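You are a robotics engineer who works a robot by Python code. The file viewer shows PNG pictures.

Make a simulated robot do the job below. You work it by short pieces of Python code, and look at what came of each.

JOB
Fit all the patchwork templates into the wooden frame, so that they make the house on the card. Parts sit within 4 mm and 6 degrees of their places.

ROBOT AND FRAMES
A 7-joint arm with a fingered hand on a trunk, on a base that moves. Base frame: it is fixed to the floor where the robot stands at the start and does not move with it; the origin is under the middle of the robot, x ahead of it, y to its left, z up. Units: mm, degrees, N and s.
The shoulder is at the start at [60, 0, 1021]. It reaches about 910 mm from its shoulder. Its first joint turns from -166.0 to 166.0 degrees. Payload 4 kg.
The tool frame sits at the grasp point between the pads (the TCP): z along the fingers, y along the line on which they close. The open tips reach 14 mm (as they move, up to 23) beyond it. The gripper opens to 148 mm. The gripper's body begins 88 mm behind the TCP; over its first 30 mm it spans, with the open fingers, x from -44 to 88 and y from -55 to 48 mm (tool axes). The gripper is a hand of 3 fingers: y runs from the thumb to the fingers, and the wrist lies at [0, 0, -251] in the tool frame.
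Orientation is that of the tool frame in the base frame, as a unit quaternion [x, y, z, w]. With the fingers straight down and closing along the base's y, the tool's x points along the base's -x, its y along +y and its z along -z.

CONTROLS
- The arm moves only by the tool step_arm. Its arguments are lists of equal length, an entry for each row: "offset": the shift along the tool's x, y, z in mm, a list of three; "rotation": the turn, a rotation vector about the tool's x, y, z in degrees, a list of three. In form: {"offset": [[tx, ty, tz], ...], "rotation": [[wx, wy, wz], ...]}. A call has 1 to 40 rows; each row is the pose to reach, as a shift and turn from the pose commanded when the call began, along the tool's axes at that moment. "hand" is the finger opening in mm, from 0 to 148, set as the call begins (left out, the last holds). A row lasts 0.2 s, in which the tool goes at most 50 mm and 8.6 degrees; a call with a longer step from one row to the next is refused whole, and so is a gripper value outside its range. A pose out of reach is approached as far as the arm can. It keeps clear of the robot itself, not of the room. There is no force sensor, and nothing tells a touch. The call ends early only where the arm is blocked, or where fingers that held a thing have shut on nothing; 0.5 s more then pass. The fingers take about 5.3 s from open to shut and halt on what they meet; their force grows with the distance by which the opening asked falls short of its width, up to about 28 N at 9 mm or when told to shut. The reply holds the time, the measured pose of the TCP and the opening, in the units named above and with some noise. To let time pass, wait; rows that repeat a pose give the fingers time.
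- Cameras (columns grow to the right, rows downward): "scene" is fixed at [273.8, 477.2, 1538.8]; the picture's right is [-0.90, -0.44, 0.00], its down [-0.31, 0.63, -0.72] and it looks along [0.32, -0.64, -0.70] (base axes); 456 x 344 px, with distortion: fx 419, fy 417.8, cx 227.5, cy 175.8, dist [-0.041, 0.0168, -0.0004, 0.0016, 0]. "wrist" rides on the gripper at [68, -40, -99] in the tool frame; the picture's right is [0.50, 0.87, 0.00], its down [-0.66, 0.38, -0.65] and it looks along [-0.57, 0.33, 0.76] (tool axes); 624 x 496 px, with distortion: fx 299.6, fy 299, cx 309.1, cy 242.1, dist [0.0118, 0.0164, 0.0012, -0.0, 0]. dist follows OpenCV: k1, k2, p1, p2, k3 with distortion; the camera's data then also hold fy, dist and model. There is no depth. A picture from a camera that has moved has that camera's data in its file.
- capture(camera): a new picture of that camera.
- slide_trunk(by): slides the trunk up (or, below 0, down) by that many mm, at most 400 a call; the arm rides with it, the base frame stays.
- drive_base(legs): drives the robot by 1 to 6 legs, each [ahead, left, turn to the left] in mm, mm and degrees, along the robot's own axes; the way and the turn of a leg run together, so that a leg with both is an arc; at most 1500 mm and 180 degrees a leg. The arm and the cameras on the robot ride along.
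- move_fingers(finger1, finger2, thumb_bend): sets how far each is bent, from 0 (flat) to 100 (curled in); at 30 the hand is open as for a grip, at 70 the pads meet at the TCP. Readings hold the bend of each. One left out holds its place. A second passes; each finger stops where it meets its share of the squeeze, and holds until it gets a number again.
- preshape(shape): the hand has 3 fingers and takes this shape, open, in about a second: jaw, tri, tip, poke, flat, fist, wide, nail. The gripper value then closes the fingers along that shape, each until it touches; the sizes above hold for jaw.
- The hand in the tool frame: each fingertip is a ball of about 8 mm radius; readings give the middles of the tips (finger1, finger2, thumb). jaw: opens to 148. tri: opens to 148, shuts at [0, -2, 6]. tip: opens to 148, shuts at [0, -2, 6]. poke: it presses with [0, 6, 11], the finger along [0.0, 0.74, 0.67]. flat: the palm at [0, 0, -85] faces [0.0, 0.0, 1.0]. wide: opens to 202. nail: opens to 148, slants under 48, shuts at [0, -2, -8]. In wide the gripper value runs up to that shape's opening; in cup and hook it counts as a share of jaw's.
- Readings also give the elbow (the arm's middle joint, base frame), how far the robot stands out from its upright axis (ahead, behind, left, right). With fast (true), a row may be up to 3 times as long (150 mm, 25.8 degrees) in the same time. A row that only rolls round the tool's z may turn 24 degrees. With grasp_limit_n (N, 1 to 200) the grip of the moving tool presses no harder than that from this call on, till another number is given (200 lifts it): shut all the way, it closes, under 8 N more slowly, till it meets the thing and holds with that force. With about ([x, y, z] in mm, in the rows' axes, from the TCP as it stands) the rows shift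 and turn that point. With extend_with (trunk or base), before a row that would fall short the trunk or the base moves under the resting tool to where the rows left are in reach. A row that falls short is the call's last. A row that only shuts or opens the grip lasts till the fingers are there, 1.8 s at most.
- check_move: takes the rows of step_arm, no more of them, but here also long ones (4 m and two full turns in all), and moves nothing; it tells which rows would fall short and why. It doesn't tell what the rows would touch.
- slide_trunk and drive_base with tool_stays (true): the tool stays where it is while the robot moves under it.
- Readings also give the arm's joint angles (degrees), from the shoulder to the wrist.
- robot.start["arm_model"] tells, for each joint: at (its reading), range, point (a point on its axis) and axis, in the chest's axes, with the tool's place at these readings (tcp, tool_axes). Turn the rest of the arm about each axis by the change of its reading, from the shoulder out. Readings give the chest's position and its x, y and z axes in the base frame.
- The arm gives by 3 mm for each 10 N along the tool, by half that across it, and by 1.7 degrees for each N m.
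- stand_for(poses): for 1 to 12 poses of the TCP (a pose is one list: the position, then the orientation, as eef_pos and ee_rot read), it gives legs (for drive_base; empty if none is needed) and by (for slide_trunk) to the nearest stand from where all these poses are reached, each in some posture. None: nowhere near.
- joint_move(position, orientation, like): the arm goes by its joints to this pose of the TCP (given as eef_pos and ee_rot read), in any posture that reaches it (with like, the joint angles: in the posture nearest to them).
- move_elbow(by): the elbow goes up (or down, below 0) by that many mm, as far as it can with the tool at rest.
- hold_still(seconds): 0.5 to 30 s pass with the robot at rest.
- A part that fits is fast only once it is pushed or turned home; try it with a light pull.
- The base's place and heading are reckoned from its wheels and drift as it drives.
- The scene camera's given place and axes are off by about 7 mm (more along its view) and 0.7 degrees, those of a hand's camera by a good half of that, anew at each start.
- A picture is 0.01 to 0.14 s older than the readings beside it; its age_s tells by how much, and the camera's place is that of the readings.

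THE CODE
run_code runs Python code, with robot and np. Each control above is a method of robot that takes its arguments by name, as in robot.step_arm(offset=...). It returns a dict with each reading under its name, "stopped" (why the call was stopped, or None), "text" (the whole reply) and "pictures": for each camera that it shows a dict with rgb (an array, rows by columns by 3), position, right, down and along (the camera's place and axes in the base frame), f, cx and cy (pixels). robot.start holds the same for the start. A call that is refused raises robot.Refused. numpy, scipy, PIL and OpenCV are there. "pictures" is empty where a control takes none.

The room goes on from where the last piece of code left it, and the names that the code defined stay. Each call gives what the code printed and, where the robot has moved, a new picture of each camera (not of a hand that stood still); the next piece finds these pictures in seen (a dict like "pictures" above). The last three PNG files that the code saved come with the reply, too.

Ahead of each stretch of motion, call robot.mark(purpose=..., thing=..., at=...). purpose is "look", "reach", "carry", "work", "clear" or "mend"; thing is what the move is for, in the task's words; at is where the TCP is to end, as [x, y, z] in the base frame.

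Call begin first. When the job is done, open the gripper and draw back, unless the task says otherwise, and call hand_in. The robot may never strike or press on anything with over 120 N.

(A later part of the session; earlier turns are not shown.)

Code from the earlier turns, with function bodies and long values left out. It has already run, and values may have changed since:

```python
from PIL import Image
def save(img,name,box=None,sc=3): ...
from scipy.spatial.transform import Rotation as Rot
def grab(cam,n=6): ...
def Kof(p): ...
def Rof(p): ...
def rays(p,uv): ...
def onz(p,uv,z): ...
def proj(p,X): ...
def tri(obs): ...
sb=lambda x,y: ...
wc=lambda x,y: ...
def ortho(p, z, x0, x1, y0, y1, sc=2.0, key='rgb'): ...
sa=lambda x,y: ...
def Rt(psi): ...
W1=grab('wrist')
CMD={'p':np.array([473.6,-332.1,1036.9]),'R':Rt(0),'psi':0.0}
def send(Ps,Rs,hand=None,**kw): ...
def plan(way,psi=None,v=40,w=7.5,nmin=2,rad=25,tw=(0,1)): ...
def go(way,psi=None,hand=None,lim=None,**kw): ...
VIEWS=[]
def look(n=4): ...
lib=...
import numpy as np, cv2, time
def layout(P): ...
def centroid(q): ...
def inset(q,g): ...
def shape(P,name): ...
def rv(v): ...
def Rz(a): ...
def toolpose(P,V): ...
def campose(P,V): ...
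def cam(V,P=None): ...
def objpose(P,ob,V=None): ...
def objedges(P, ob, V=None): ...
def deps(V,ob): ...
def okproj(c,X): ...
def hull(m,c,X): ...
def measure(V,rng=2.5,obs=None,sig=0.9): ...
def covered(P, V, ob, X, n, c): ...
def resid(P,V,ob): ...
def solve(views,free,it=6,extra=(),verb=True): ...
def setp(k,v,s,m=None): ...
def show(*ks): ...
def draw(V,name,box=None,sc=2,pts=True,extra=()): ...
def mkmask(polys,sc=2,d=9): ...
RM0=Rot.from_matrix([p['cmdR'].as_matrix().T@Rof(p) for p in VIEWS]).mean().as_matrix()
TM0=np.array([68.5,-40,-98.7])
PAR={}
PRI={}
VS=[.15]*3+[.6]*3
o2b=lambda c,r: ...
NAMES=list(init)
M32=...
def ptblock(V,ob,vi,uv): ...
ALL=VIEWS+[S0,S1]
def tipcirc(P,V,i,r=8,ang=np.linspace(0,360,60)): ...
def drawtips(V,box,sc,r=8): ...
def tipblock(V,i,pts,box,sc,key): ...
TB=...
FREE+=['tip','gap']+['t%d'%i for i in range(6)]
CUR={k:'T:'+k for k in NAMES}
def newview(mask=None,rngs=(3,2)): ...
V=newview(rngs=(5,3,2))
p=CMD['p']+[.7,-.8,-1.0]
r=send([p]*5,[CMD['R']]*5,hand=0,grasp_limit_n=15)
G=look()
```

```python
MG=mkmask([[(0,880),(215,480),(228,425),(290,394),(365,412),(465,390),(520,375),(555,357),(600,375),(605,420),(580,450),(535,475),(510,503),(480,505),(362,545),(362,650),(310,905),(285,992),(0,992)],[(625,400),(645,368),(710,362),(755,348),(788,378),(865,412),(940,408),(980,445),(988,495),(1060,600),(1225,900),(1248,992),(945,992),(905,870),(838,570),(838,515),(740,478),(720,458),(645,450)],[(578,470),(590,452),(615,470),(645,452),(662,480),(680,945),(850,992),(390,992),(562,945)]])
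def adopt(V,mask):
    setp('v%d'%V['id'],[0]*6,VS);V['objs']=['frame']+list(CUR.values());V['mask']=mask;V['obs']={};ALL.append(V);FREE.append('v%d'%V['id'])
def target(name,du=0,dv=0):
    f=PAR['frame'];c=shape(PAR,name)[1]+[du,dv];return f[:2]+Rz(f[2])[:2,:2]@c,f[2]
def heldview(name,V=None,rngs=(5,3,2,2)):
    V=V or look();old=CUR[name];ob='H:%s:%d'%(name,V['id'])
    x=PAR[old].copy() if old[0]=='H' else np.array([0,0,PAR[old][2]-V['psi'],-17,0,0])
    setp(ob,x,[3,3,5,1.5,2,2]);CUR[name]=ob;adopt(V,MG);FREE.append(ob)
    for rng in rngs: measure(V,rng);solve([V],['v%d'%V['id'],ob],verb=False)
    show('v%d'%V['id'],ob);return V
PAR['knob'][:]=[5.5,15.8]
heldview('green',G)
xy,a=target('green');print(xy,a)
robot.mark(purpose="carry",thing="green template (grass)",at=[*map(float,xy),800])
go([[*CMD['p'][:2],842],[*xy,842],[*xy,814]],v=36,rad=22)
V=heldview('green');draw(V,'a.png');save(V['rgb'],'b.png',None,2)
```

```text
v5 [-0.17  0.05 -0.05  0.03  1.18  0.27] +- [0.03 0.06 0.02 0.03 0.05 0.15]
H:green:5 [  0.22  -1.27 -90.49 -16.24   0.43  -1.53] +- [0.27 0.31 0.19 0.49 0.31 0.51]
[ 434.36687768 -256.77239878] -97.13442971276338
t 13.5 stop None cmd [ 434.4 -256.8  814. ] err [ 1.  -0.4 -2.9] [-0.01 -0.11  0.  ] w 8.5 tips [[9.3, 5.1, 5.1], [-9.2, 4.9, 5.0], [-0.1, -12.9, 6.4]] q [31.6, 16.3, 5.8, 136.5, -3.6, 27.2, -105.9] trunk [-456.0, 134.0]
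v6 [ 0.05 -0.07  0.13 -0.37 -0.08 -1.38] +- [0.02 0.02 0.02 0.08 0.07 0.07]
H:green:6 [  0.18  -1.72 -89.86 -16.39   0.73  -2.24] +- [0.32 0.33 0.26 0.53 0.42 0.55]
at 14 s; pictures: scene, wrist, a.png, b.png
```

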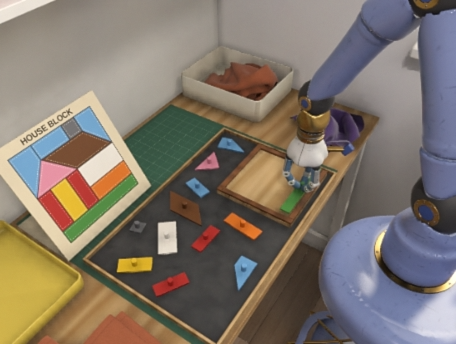

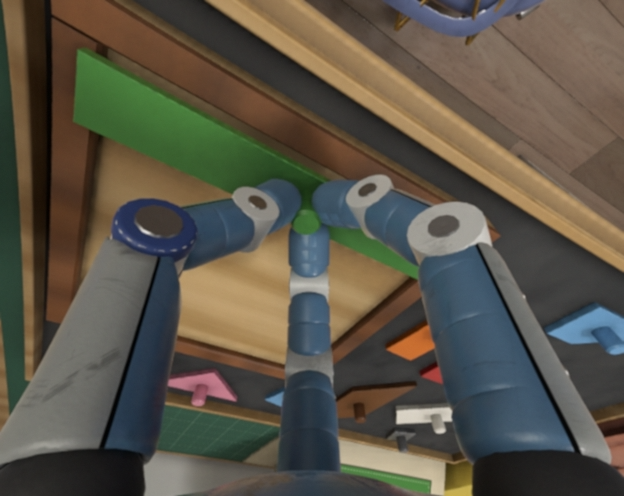

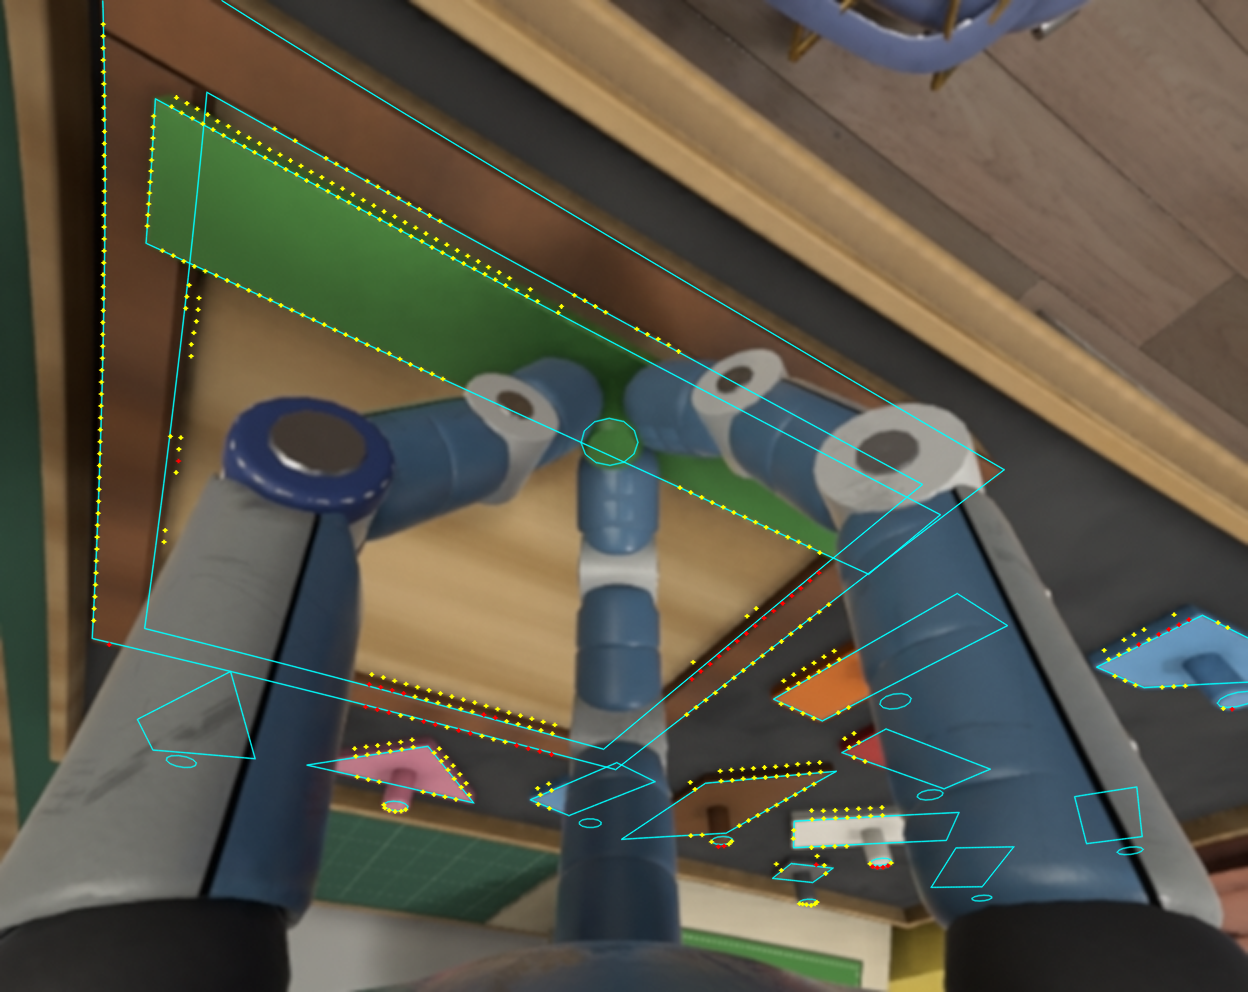

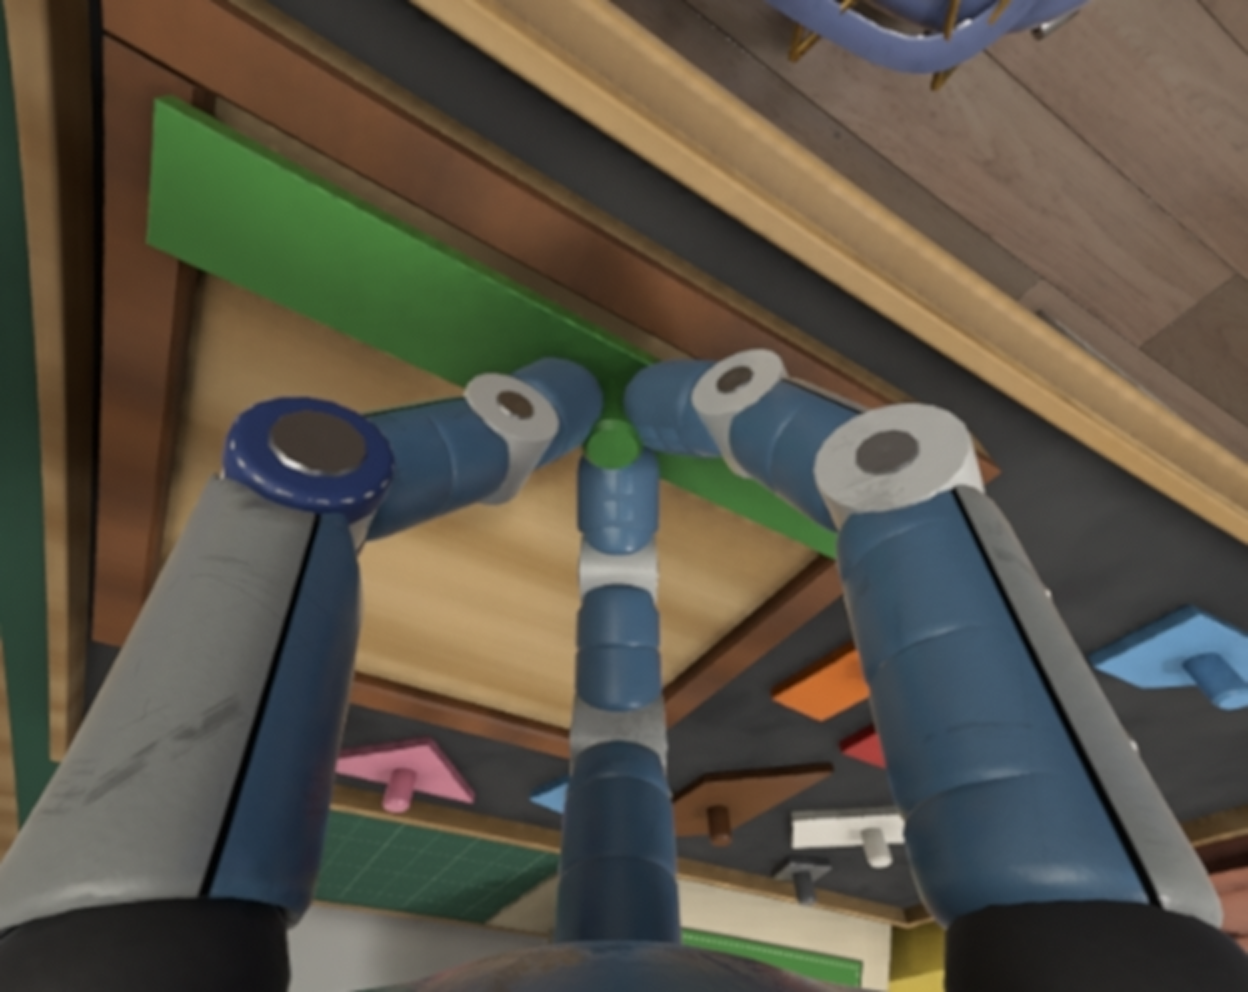

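```python
lib=lib.replace("if V['mask'][i,j] or (d!=50","if (V['mask'][i,j] and not(d==50 and ob[0]=='H' and nn[1]>.15)) or (d!=50").replace("NK=12","NK=20")
# knob edges only where the knob is large enough in the picture
lib=lib.replace("if d==50: ss=[.5]","if d==50:\n                if V['f']*5.5/np.linalg.norm(c['position']-a)<7: continue\n                ss=[.5]")
exec(lib)
VS=[.15]*3+[.7,.7,.9]
for V in VIEWS[1:]: PRI['v%d'%V['id']]=(np.zeros(6),np.array(VS))
def glob(n=2,rng=2):
    for _ in range(n):
        for V in ALL: measure(V,rng)
        solve(ALL,FREE,it=3,extra=TB)
t=time.time();glob(3);print(time.time()-t)
show('mount','zt','lay','gap','th','knob','frame','fdim','bias','v3','v4','v5','v6','H:green:5','H:green:6')
def inframe(ob,V=None,pr=True):
    R,t=objpose(PAR,ob,V);Rf,tf=objpose(PAR,'frame');nm=ob.split(':')[1]
    d=(t-tf)@Rf;d[:2]-=shape(PAR,nm)[1];e=Rot.from_matrix(Rf.T@R).as_rotvec(degrees=True)
    if pr: print(ob,'du dv dz',d.round(2),'rot uvz',e.round(2))
    return d,e
inframe('H:green:6',VIEWS[6]);print(objpose(PAR,'H:green:5',VIEWS[5]))
draw(VIEWS[6],'a.png');draw(VIEWS[6],'b.png',(30,20,350,250),4,pts=False)
```

```text
n 2732 med|r| 0.41 out 0.01
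n 2744 med|r| 0.43 out 0.01
n 2740 med|r| 0.43 out 0.01
7.636215925216675
mount [ 0.27  0.03  0.05 -5.06  4.12  3.15] +- [0.06 0.08 0.09 0.43 0.34 0.72]
zt [771.29] +- [0.81]
lay [179.99  28.08  61.72  90.11  44.81 110.   140.19  25.99  57.92 100.11 150.02] +- [0.05 0.11 0.12 0.11 0.19 0.2  0.1  0.05 0.09 0.08 0.08]
gap [0.34] +- [0.04]
th [4.46] +- [0.06]
knob [ 5.13 16.9 ] +- [0.05 0.1 ]
frame [ 510.77 -266.53  -97.11] +- [0.6  0.42 0.1 ]
fdim [ 89.62 104.09 783.21   5.13] +- [0.12 0.14 0.82 0.14]
bias [0.19 0.16] +- [0.02 0.03]
v3 [-0.03  0.02 -0.01  0.1  -0.66 -0.66] +- [0.07 0.07 0.06 0.35 0.33 0.37]
v4 [-0.1  -0.01 -0.02 -0.54  0.47  0.61] +- [0.07 0.07 0.06 0.38 0.33 0.39]
v5 [-0.08  0.01 -0.02  0.29  0.75  0.12] +- [0.07 0.08 0.07 0.38 0.34 0.39]
v6 [ 0.06 -0.04  0.11 -0.31 -0.34 -1.11] +- [0.06 0.06 0.07 0.42 0.36 0.35]
H:green:5 [  0.02  -0.78 -90.57 -16.06   0.25  -0.82] +- [0.45 0.3  0.21 0.75 0.29 0.23]
H:green:6 [ -0.08  -1.02 -90.03 -16.06   0.4   -1.23] +- [0.48 0.3  0.26 0.77 0.38 0.25]
H:green:6 du dv dz [ 1.15 -0.36 13.61] rot uvz [1.27 0.47 0.18]
(array([[-0.13215682,  0.9911206 , -0.01464666],
       [-0.99122371, -0.13218918, -0.00125902],
       [-0.00318397,  0.01435173,  0.99989194]]), array([530.30814044,  59.84953379, 772.56160869]))
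at 14 s; pictures: a.png, b.png
```

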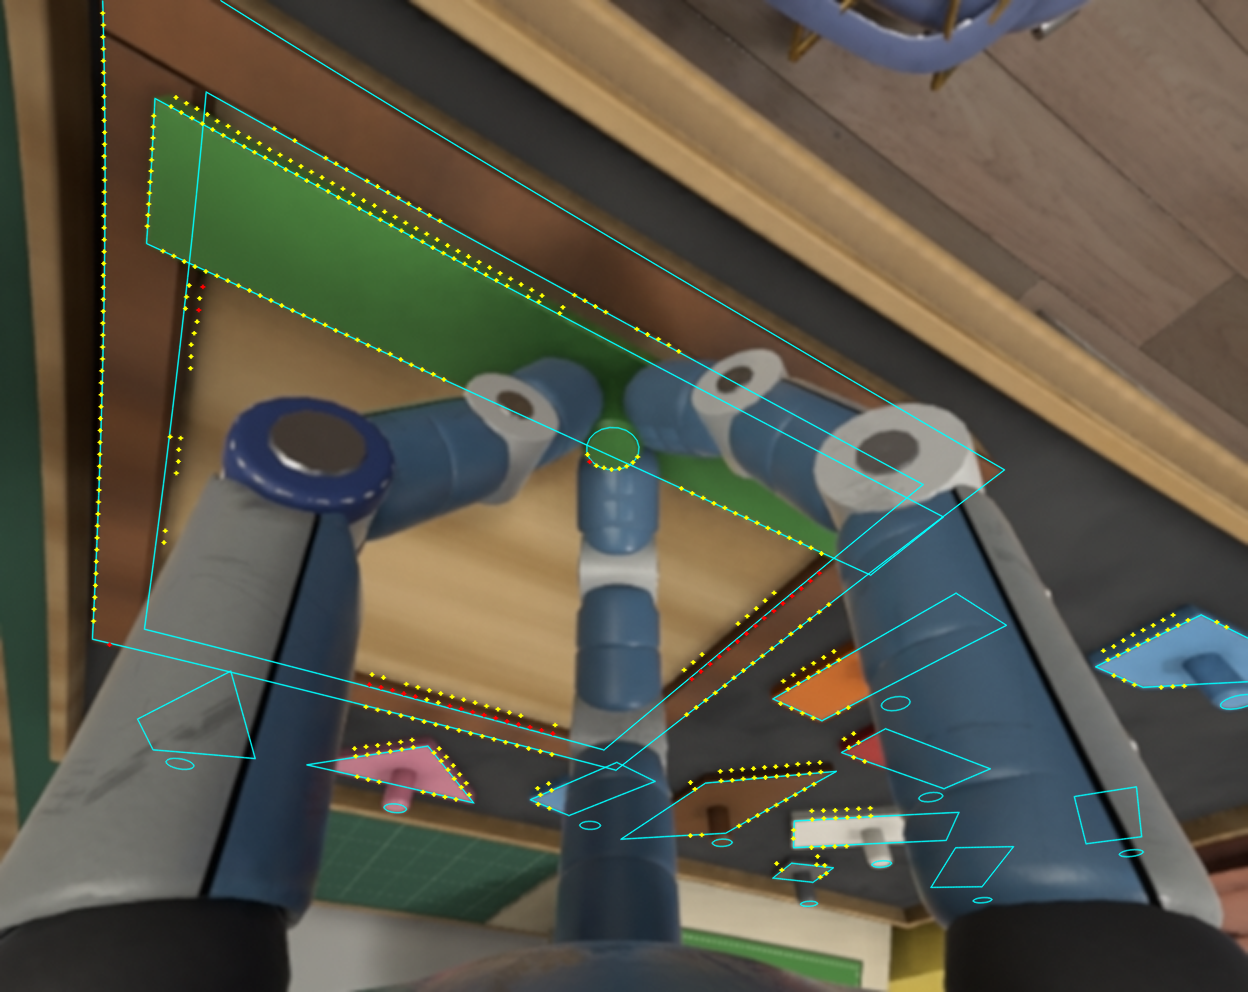

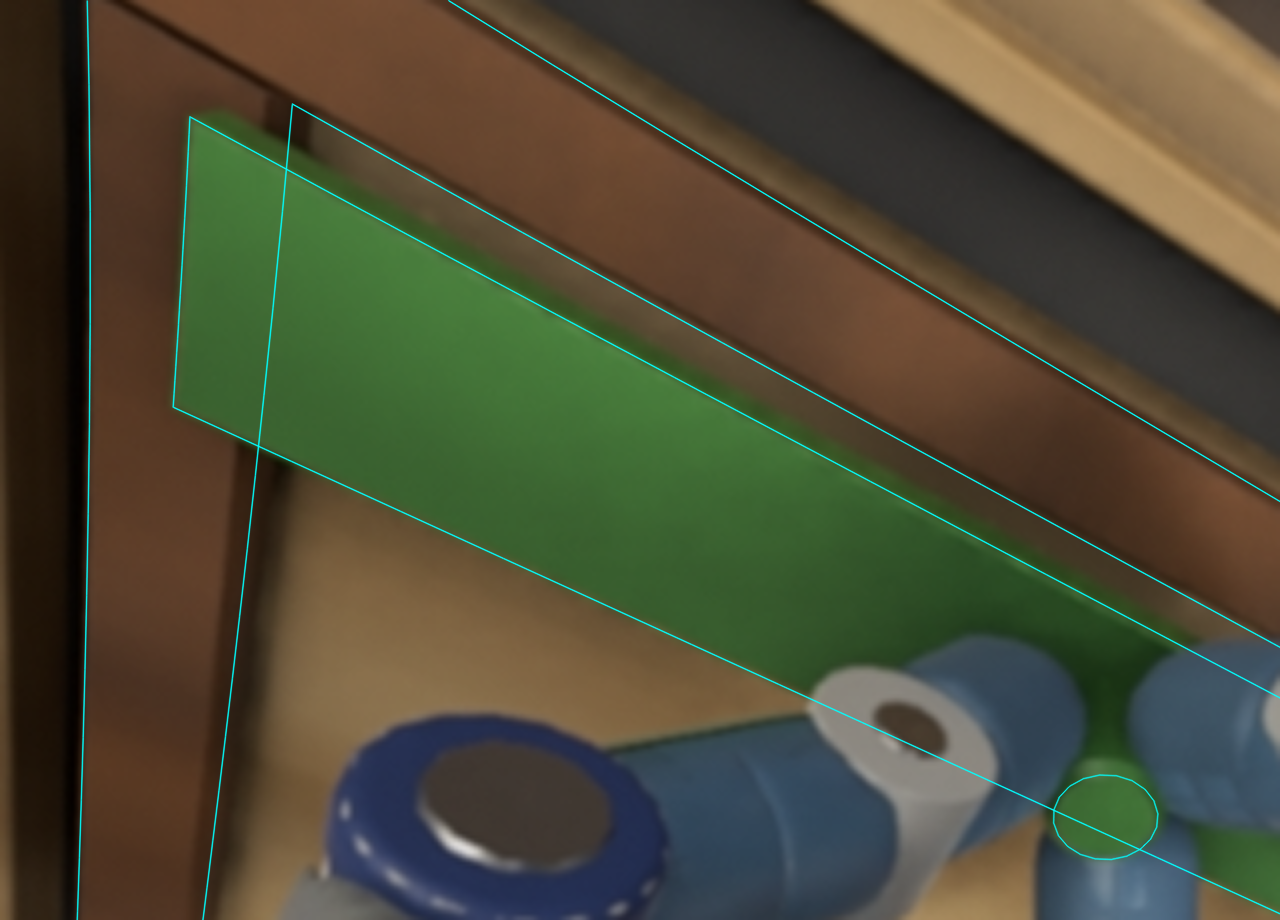

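```python
def forth(V,u0,u1,v0,v1,dz=0,sc=10,gain=1):
    c=cam(V);Rf,tf=objpose(PAR,'frame');us=u0+np.arange(int((u1-u0)*sc))/sc;vs=v1-np.arange(int((v1-v0)*sc))/sc
    U,Vv=np.meshgrid(us,vs);X=np.c_[U.ravel(),Vv.ravel(),np.full(U.size,dz)]@Rf.T+tf
    uv=proj(c,X).astype(np.float32);uv[~okproj(c,X)]=-100;uv=uv.reshape(U.shape+(2,))
    return np.clip(cv2.remap(V['rgbf'],uv[...,0],uv[...,1],cv2.INTER_CUBIC)*gain,0,255)
V=VIEWS[6]
def prof(V,u0,u1,v0,v1,ax):
    im=forth(V,u0,u1,v0,v1,sc=2.5)
    if ax=='u': print(' '.join('%.1f:%d'%(u0+i/2.5,x) for i,x in enumerate(im[...,0].mean(0))))
    else: print(' '.join('%.1f:%d'%(v1-i/2.5,x) for i,x in enumerate(im[...,0].mean(1))))
print('right');prof(V,84,108,-50,-25,'u');print('near');prof(V,30,70,-108,-86,'v');print('left');prof(V,-108,-78,-10,20,'u');print('far');prof(V,-40,0,76,108,'v')
print('v2 left');prof(VIEWS[2],-110,-84,-30,20,'u')
Image.fromarray(forth(V,50,115,-115,-30,sc=14,gain=2).astype(np.uint8)).save('a.png')
save(np.clip(V['rgbf']*2,0,255).astype(np.uint8),'b.png',(40,0,180,170),7)
```

```text
right
84.0:113 84.4:109 84.8:104 85.2:98 85.6:90 86.0:80 86.4:69 86.8:60 87.2:54 87.6:48 88.0:43 88.4:40 88.8:43 89.2:46 89.6:50 90.0:53 90.4:55 90.8:56 91.2:61 91.6:75 92.0:88 92.4:91 92.8:92 93.2:92 93.6:92 94.0:92 94.4:91 94.8:91 95.2:91 95.6:91 96.0:91 96.4:91 96.8:91 97.2:91 97.6:91 98.0:91 98.4:90 98.8:90 99.2:90 99.6:90 100.0:90 100.4:90 100.8:90 101.2:90 101.6:90 102.0:90 102.4:89 102.8:89 103.2:89 103.6:85 104.0:66 104.4:32 104.8:8 105.2:5 105.6:9 106.0:19 106.4:26 106.8:29 107.2:30 107.6:32
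near
-86.0:68 -86.4:75 -86.8:79 -87.2:81 -87.6:83 -88.0:84 -88.4:85 -88.8:86 -89.2:86 -89.6:83 -90.0:72 -90.4:68 -90.8:79 -91.2:88 -91.6:90 -92.0:91 -92.4:93 -92.8:94 -93.2:94 -93.6:95 -94.0:96 -94.4:97 -94.8:98 -95.2:99 -95.6:100 -96.0:100 -96.4:100 -96.8:101 -97.2:101 -97.6:101 -98.0:102 -98.4:102 -98.8:103 -99.2:104 -99.6:104 -100.0:105 -100.4:106 -100.8:107 -101.2:107 -101.6:108 -102.0:108 -102.4:108 -102.8:106 -103.2:93 -103.6:77 -104.0:71 -104.4:74 -104.8:91 -105.2:101 -105.6:97 -106.0:91 -106.4:84 -106.8:78 -107.2:73 -107.6:66
left
-108.0:55 -107.6:55 -107.2:55 -106.8:55 -106.4:55 -106.0:56 -105.6:58 -105.2:61 -104.8:66 -104.4:72 -104.0:78 -103.6:85 -103.2:90 -102.8:94 -102.4:97 -102.0:99 -101.6:99 -101.2:100 -100.8:100 -100.4:100 -100.0:100 -99.6:100 -99.2:100 -98.8:100 -98.4:100 -98.0:100 -97.6:100 -97.2:100 -96.8:100 -96.4:100 -96.0:100 -95.6:99 -95.2:99 -94.8:99 -94.4:99 -94.0:99 -93.6:99 -93.2:99 -92.8:97 -92.4:95 -92.0:90 -91.6:84 -91.2:78 -90.8:71 -90.4:66 -90.0:62 -89.6:58 -89.2:56 -88.8:53 -88.4:50 -88.0:48 -87.6:46 -87.2:44 -86.8:42 -86.4:43 -86.0:46 -85.6:54 -85.2:65 -84.8:79 -84.4:92 -84.0:103 -83.6:111 -83.2:116 -82.8:120 -82.4:123 -82.0:126 -81.6:129 -81.2:133 -80.8:136 -80.4:139 -80.0:142 -79.6:144 -79.2:146 -78.8:147 -78.4:149
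far
108.0:57 107.6:59 107.2:61 106.8:63 106.4:66 106.0:70 105.6:75 105.2:80 104.8:85 104.4:90 104.0:95 103.6:99 103.2:102 102.8:105 102.4:107 102.0:108 101.6:110 101.2:110 100.8:111 100.4:111 100.0:111 99.6:111 99.2:111 98.8:112 98.4:112 98.0:112 97.6:112 97.2:112 96.8:112 96.4:112 96.0:112 95.6:111 95.2:111 94.8:112 94.4:112 94.0:112 93.6:113 93.2:113 92.8:114 92.4:115 92.0:115 91.6:116 91.2:116 90.8:115 90.4:114 90.0:113 89.6:110 89.2:106 88.8:102 88.4:97 88.0:93 87.6:88 87.2:83 86.8:80 86.4:77 86.0:74 85.6:73 85.2:71 84.8:70 84.4:69 84.0:68 83.6:67 83.2:68 82.8:71 82.4:76 82.0:82 81.6:91 81.2:101 80.8:111 80.4:122 80.0:131 79.6:139 79.2:145 78.8:150 78.4:154 78.0:156 77.6:159 77.2:160 76.8:162 76.4:164
v2 left
-110.0:44 -109.6:43 -109.2:43 -108.8:42 -108.4:42 -108.0:41 -107.6:40 -107.2:40 -106.8:39 -106.4:38 -106.0:38 -105.6:38 -105.2:39 -104.8:44 -104.4:53 -104.0:67 -103.6:80 -103.2:90 -102.8:95 -102.4:96 -102.0:97 -101.6:97 -101.2:96 -100.8:96 -100.4:96 -100.0:95 -99.6:95 -99.2:95 -98.8:94 -98.4:94 -98.0:94 -97.6:94 -97.2:94 -96.8:93 -96.4:93 -96.0:93 -95.6:93 -95.2:93 -94.8:93 -94.4:93 -94.0:92 -93.6:92 -93.2:92 -92.8:92 -92.4:92 -92.0:91 -91.6:90 -91.2:88 -90.8:89 -90.4:96 -90.0:105 -89.6:112 -89.2:117 -88.8:121 -88.4:124 -88.0:128 -87.6:131 -87.2:135 -86.8:138 -86.4:141 -86.0:144 -85.6:146 -85.2:147 -84.8:149 -84.4:150
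at 14 s; pictures: a.png, b.png
```

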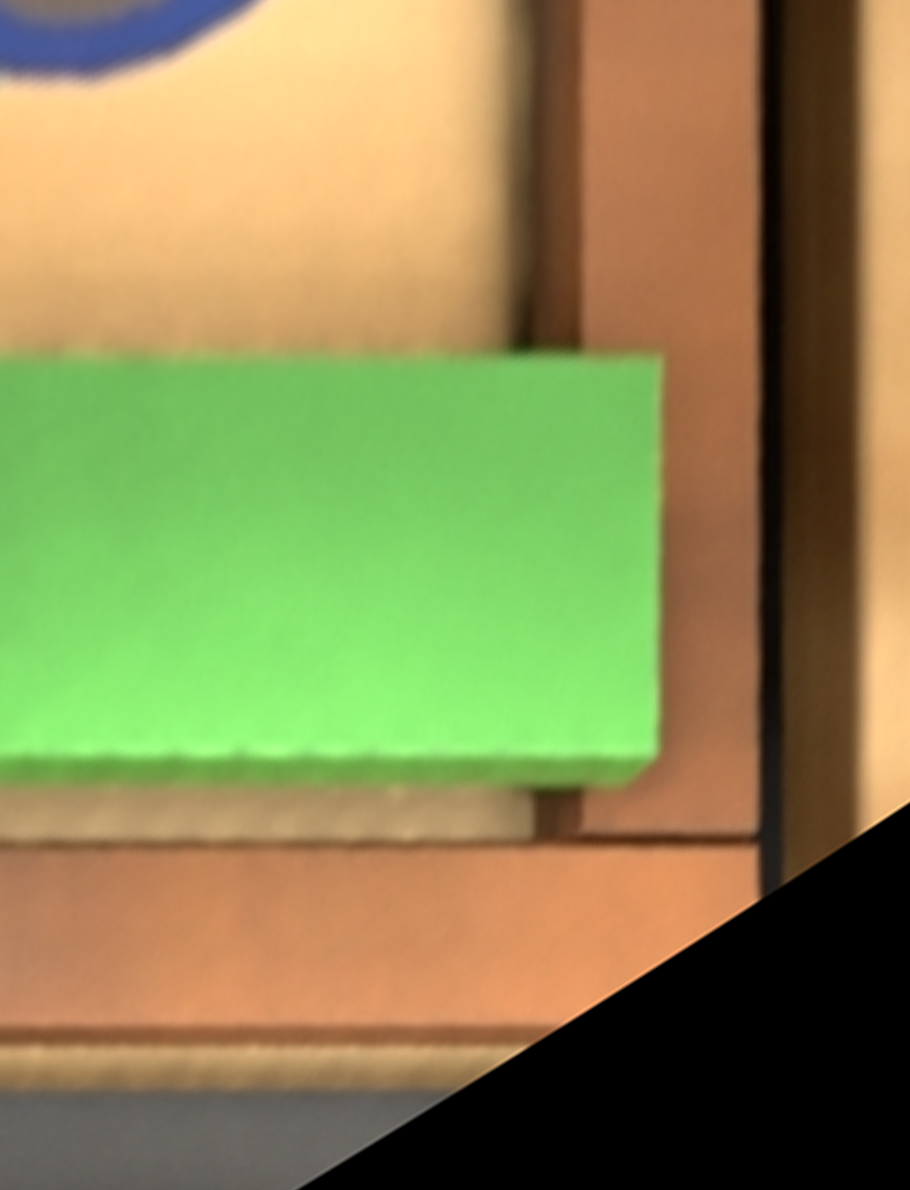

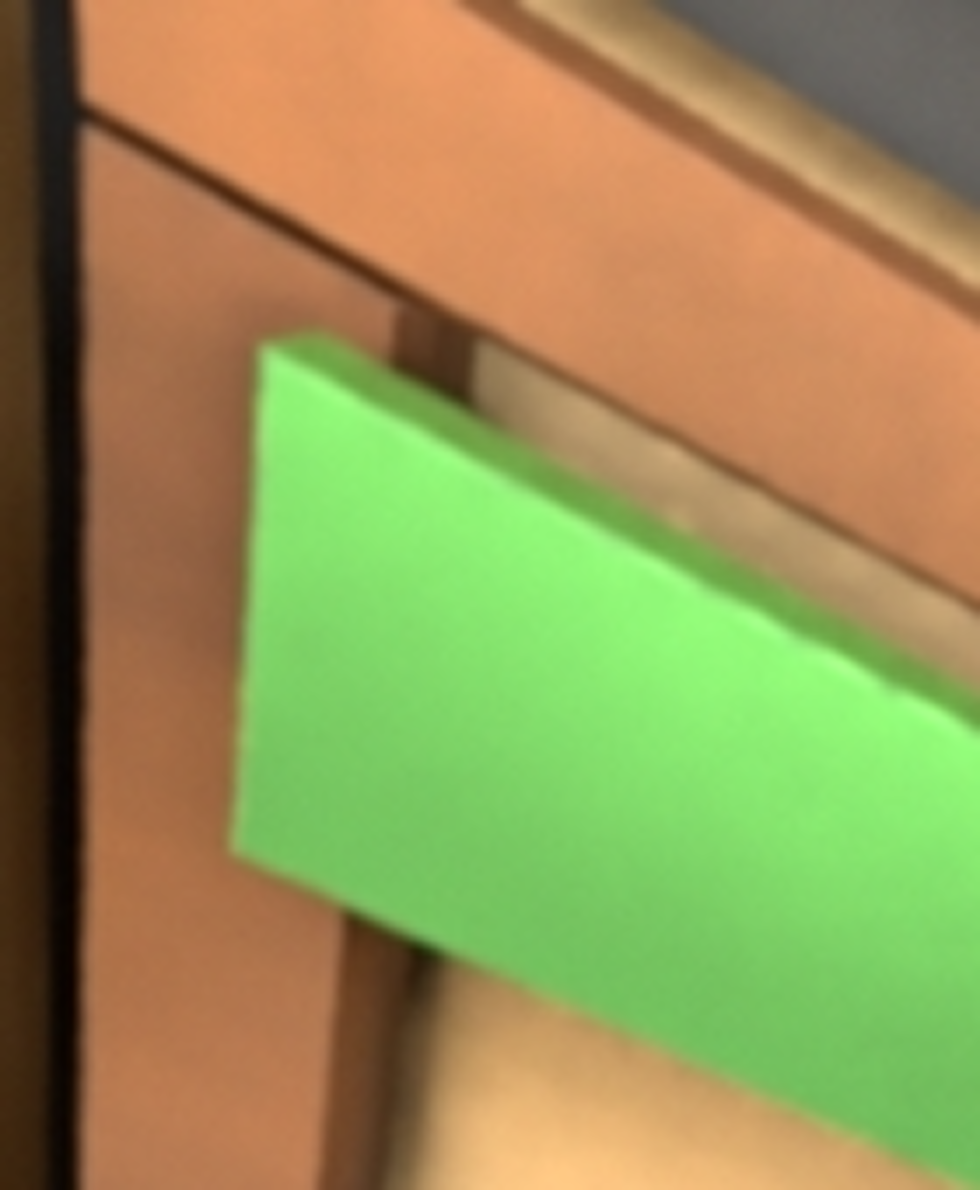

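```python
lib=lib.replace("polys=[(sq*ho,0,12),(sq[::-1]*hi,0,P['fdim'][3]),(sq[::-1]*hi,-P['fdim'][3],-1)]","polys=[(sq*ho,0,5),(sq[::-1]*hi,0,7),(sq[::-1]*90.2,-5,-1)]")
lib=lib.replace("                bad=False\n","""                bad=False
                if ob=='frame':
                    if (e>=4 or vis) and w<2.6: continue
                    if (e>=4 or vis) and rng>2.1: continue
                    w=0
""")
lib=lib.replace("if V['f']*5.5/np.linalg.norm(c['position']-a)<7: continue","if V['f']*5.5/np.linalg.norm(c['position']-a)<7 or (a-c['position'])@n<15: continue")
exec(lib)
PAR['knob'][:]=[5.6,16];PAR['fdim'][0]=91.5;PAR['frame'][0]+=.7
glob(3,1.5)
show('mount','zt','lay','gap','th','knob','frame','fdim','bias','v3','v4','v5','v6','H:green:5','H:green:6')
inframe('H:green:6',VIEWS[6]);print(objpose(PAR,'H:green:5',VIEWS[5])[1])
draw(VIEWS[6],'a.png');
```

```text
n 2387 med|r| 0.35 out 0.0
n 2415 med|r| 0.36 out 0.0
n 2410 med|r| 0.35 out 0.0
mount [ 0.26  0.04  0.05 -5.03  4.08  3.11] +- [0.07 0.09 0.09 0.43 0.34 0.72]
zt [771.43] +- [0.81]
lay [179.99  28.05  61.74  90.11  44.79 110.03 140.2   25.97  57.87 100.1  150.02] +- [0.05 0.11 0.12 0.11 0.19 0.2  0.1  0.05 0.09 0.08 0.08]
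gap [0.32] +- [0.04]
th [4.42] +- [0.06]
knob [ 5.36 16.67] +- [0.09 0.13]
frame [ 510.84 -266.73  -97.13] +- [0.61 0.43 0.1 ]
fdim [ 91.32 103.83 783.72   4.  ] +- [0.14 0.16 0.83 2.  ]
bias [0.18 0.11] +- [0.02 0.03]
v3 [-0.04  0.04 -0.02  0.11 -0.64 -0.48] +- [0.07 0.07 0.06 0.35 0.33 0.38]
v4 [-0.1   0.   -0.02 -0.52  0.5   0.75] +- [0.07 0.07 0.06 0.38 0.33 0.39]
v5 [-0.08  0.01 -0.02  0.31  0.77  0.22] +- [0.07 0.08 0.07 0.38 0.34 0.4 ]
v6 [ 0.01 -0.04  0.06 -0.74 -0.18 -0.85] +- [0.06 0.06 0.07 0.42 0.37 0.35]
H:green:5 [  0.03  -0.8  -90.57 -16.07   0.27  -0.86] +- [0.45 0.3  0.2  0.75 0.28 0.22]
H:green:6 [ -0.05  -1.06 -90.03 -16.12   0.41  -1.24] +- [0.48 0.3  0.26 0.77 0.37 0.25]
H:green:6 du dv dz [ 0.94 -0.85 13.31] rot uvz [1.28 0.43 0.15]
[530.3379127  59.8467819 772.6467408]
at 14 s; pictures: a.png
```

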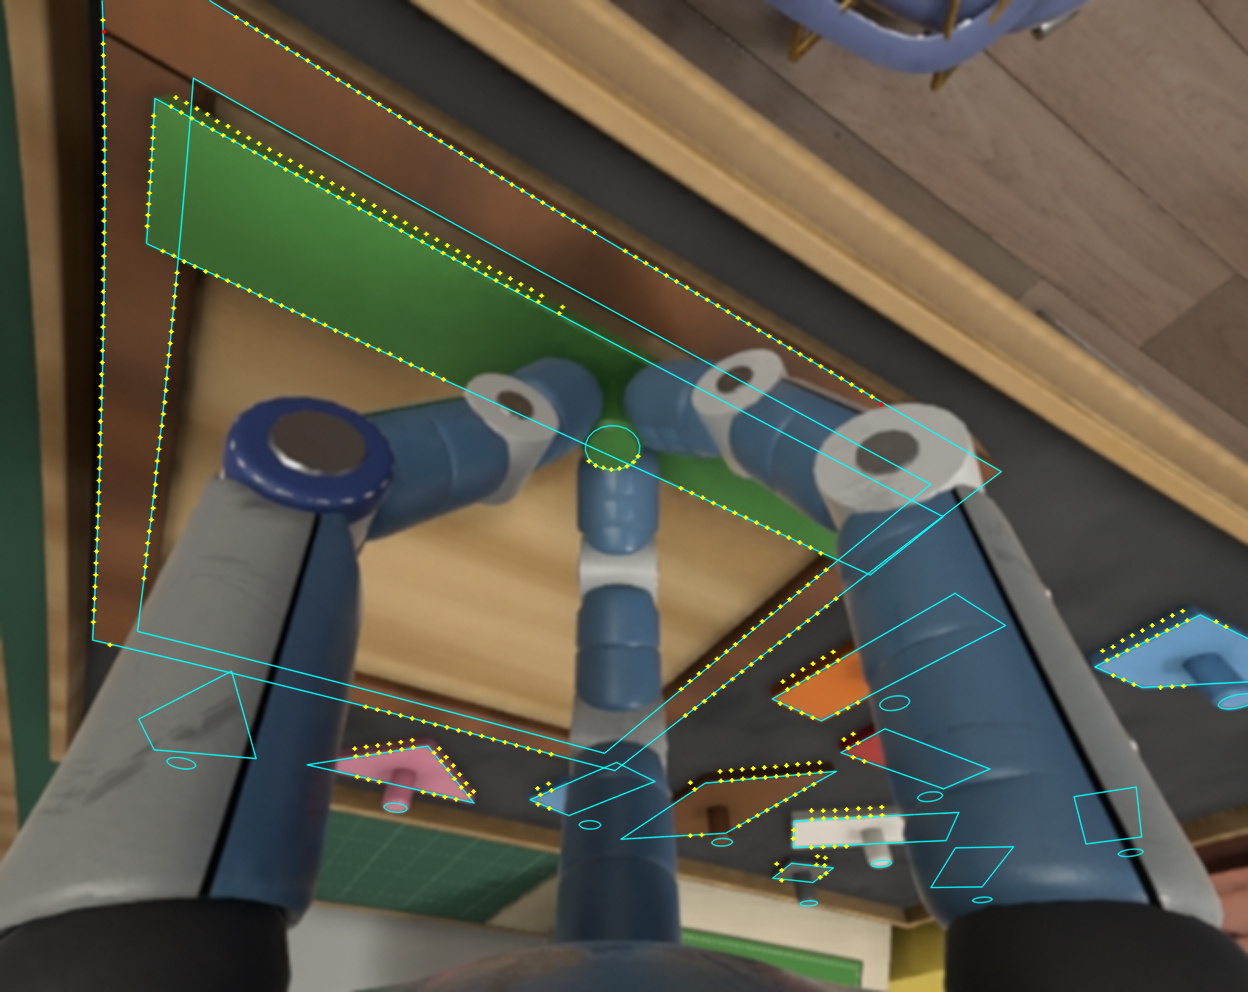

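```python
def lower(name,dz=0.0,du=0,dv=0,v=4,V=None,yaw=True):
    V=V or VIEWS[-1];d,e=inframe(CUR[name],V,False);Rf,_=objpose(PAR,'frame')
    end=CMD['p']+Rf@(np.array([du,dv,dz])-d);way=[end]
    if d[2]>7.5 and dz<5.5: way=[end+[0,0,6.3-dz],end]
    return go(way,psi=CMD['psi']-(e[2] if yaw else 0),v=v,rad=1)
lower('green',dz=0.3)
V=heldview('green');inframe(CUR['green'],V);draw(V,'a.png');save(np.clip(V['rgbf']*1.6,0,255).astype(np.uint8),'b.png',(30,10,450,300),3)
```

```text
t 15.0 stop None cmd [ 435.3 -255.9  801. ] err [-0.9  0.   0.1] [-0.13 -0.22  0.15] w 8.6 tips [[9.3, 5.1, 5.1], [-9.2, 4.9, 5.0], [-0.1, -12.9, 6.4]] q [31.1, 18.3, 5.5, 136.7, -4.2, 25.0, -105.0] trunk [-456.0, 134.0]
v7 [-0.08 -0.11  0.2  -0.48 -0.3   0.87] +- [0.02 0.02 0.02 0.03 0.05 0.05]
H:green:7 [ -1.16  -1.67 -89.89 -14.21   1.22  -0.19] +- [0.21 0.13 0.18 0.35 0.3  0.24]
H:green:7 du dv dz [ 0.71 -0.82  3.92] rot uvz [0.31 1.15 0.28]
at 15 s; pictures: scene, wrist, a.png, b.png
```

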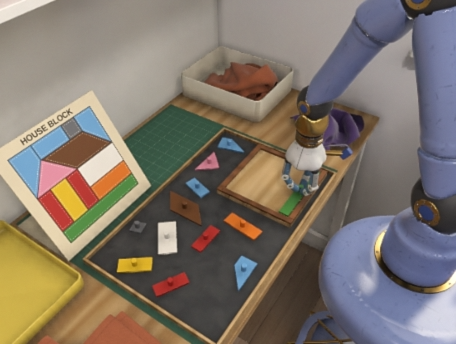

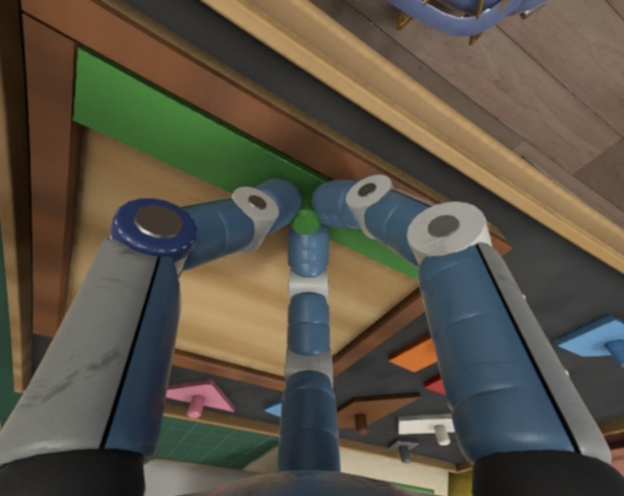

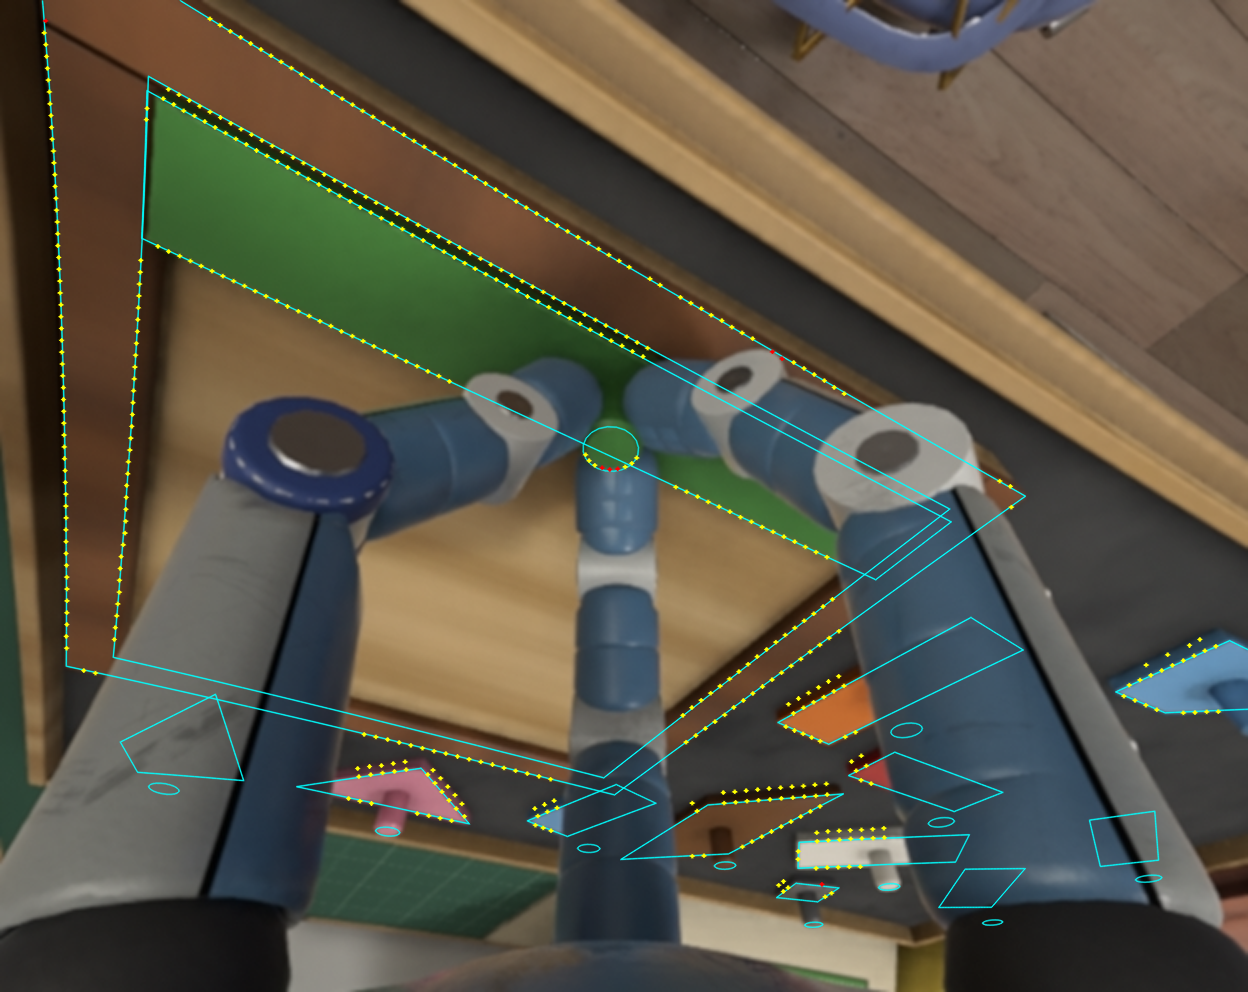

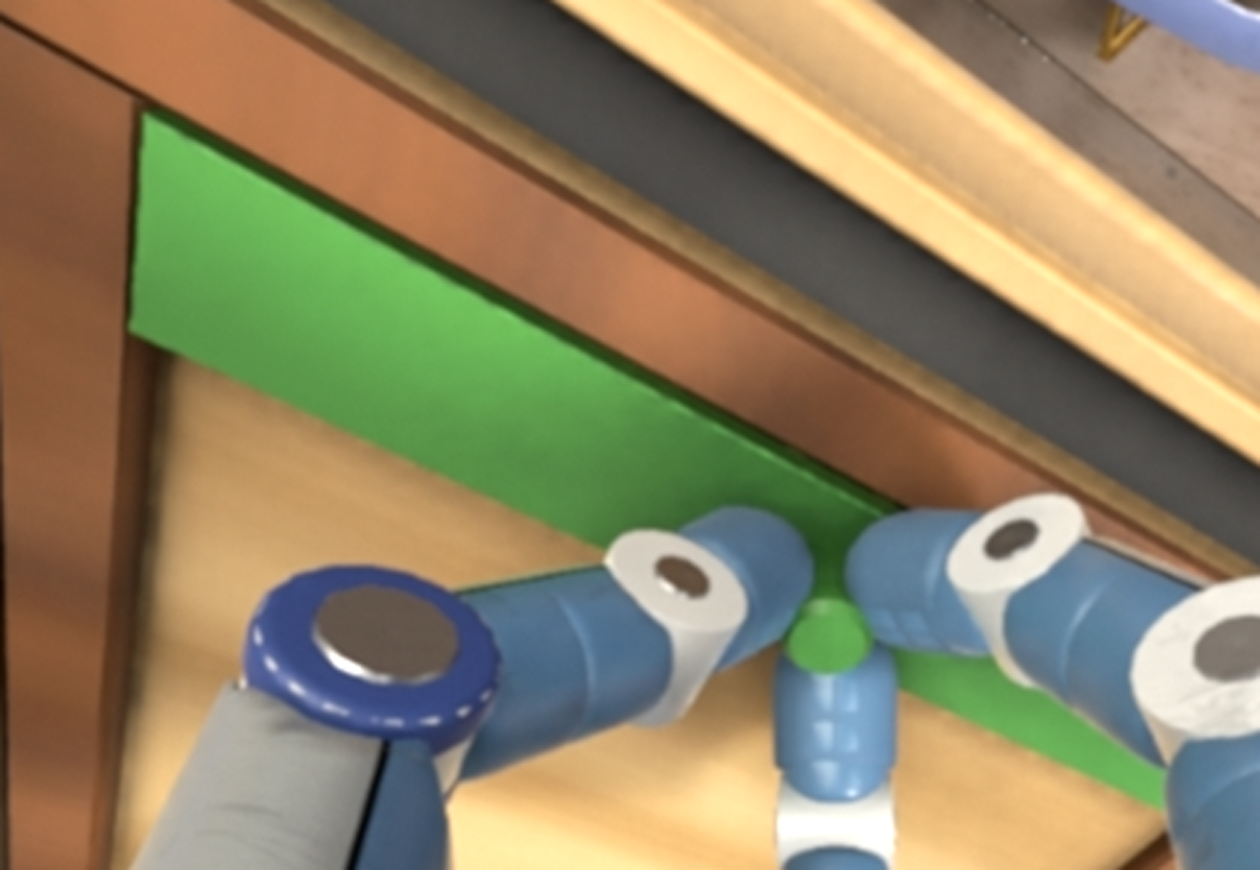

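```python
V=VIEWS[7];ob='H:green:7';setp(ob,PAR['H:green:6'],[.5,.5,1,.5,1,1])
for rng in (1.2,1,.8): measure(V,rng,[ob]);solve([V],['v7',ob],verb=False)
show('v7',ob,'H:green:6');inframe(ob,V)
def strip(vs,box,sc,g=1.6): return np.hstack([cv2.resize(np.clip(v['rgbf'][box[1]:box[3],box[0]:box[2]]*g,0,255).astype(np.uint8),None,fx=sc,fy=sc,interpolation=cv2.INTER_CUBIC) for v in vs])
Image.fromarray(strip(VIEWS[6:8],(55,30,135,150),8,2)).save('a.png');Image.fromarray(strip(VIEWS[6:8],(270,160,430,300),5)).save('b.png')
for V in VIEWS: print(V['id'],PAR['v%d'%V['id']][3:].round(1),(np.array(V['read']['eef_pos'])-V['cmd']).round(1),(V['position']-V['cmd']-V['cmdR'].apply(TM0)).round(1),V['read']['chest position'])
```

```text
v7 [-0.08 -0.11  0.2  -0.48 -0.3   0.87] +- [0.02 0.02 0.02 0.03 0.05 0.05]
H:green:7 [ -0.33  -1.12 -90.09 -15.64   0.93  -1.04] +- [0.15 0.08 0.13 0.23 0.21 0.18]
H:green:6 [ -0.05  -1.06 -90.03 -16.12   0.41  -1.24] +- [0.48 0.3  0.26 0.77 0.37 0.25]
H:green:7 du dv dz [0.16 0.01 2.49] rot uvz [1.15 0.87 0.09]
0 [-1.7  0.6  0.1] [-0.1 -0.6  0.2] [-0.8  0.1  0.6] [-1.3, -0.1, 1020.9]
1 [ 0.2  0.1 -0.3] [0.5 0.3 0.2] [-0.5  0.  -1.2] [95.0, -120.0, 1021.0]
2 [ 0.8 -0.5  0.4] [ 1.4  0.5 -0.2] [-0.3 -0.5 -0.7] [95.1, -118.7, 1020.4]
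3 [ 0.1 -0.6 -0.5] [-1.  -0.4 -0.7] [-1.3  0.8 -1.2] [95.1, -118.7, 1020.4]
4 [-0.5  0.5  0.7] [ 0.7 -0.3 -0.2] [-0.1  2.1  1.1] [95.1, -118.7, 1020.4]
5 [0.3 0.8 0.2] [ 0.9  0.3 -0.7] [-0.   1.  -0.3] [95.1, -118.6, 1020.4]
6 [-0.7 -0.2 -0.8] [ 1.  -0.4 -2.9] [-3.   0.1 -0.1] [95.1, -118.7, 1020.4]
7 [-0.5 -0.3  0.9] [-0.9  0.   0.1] [-1.3 -0.1  0.6] [95.1, -118.8, 1020.4]
at 15 s; pictures: a.png, b.png
```

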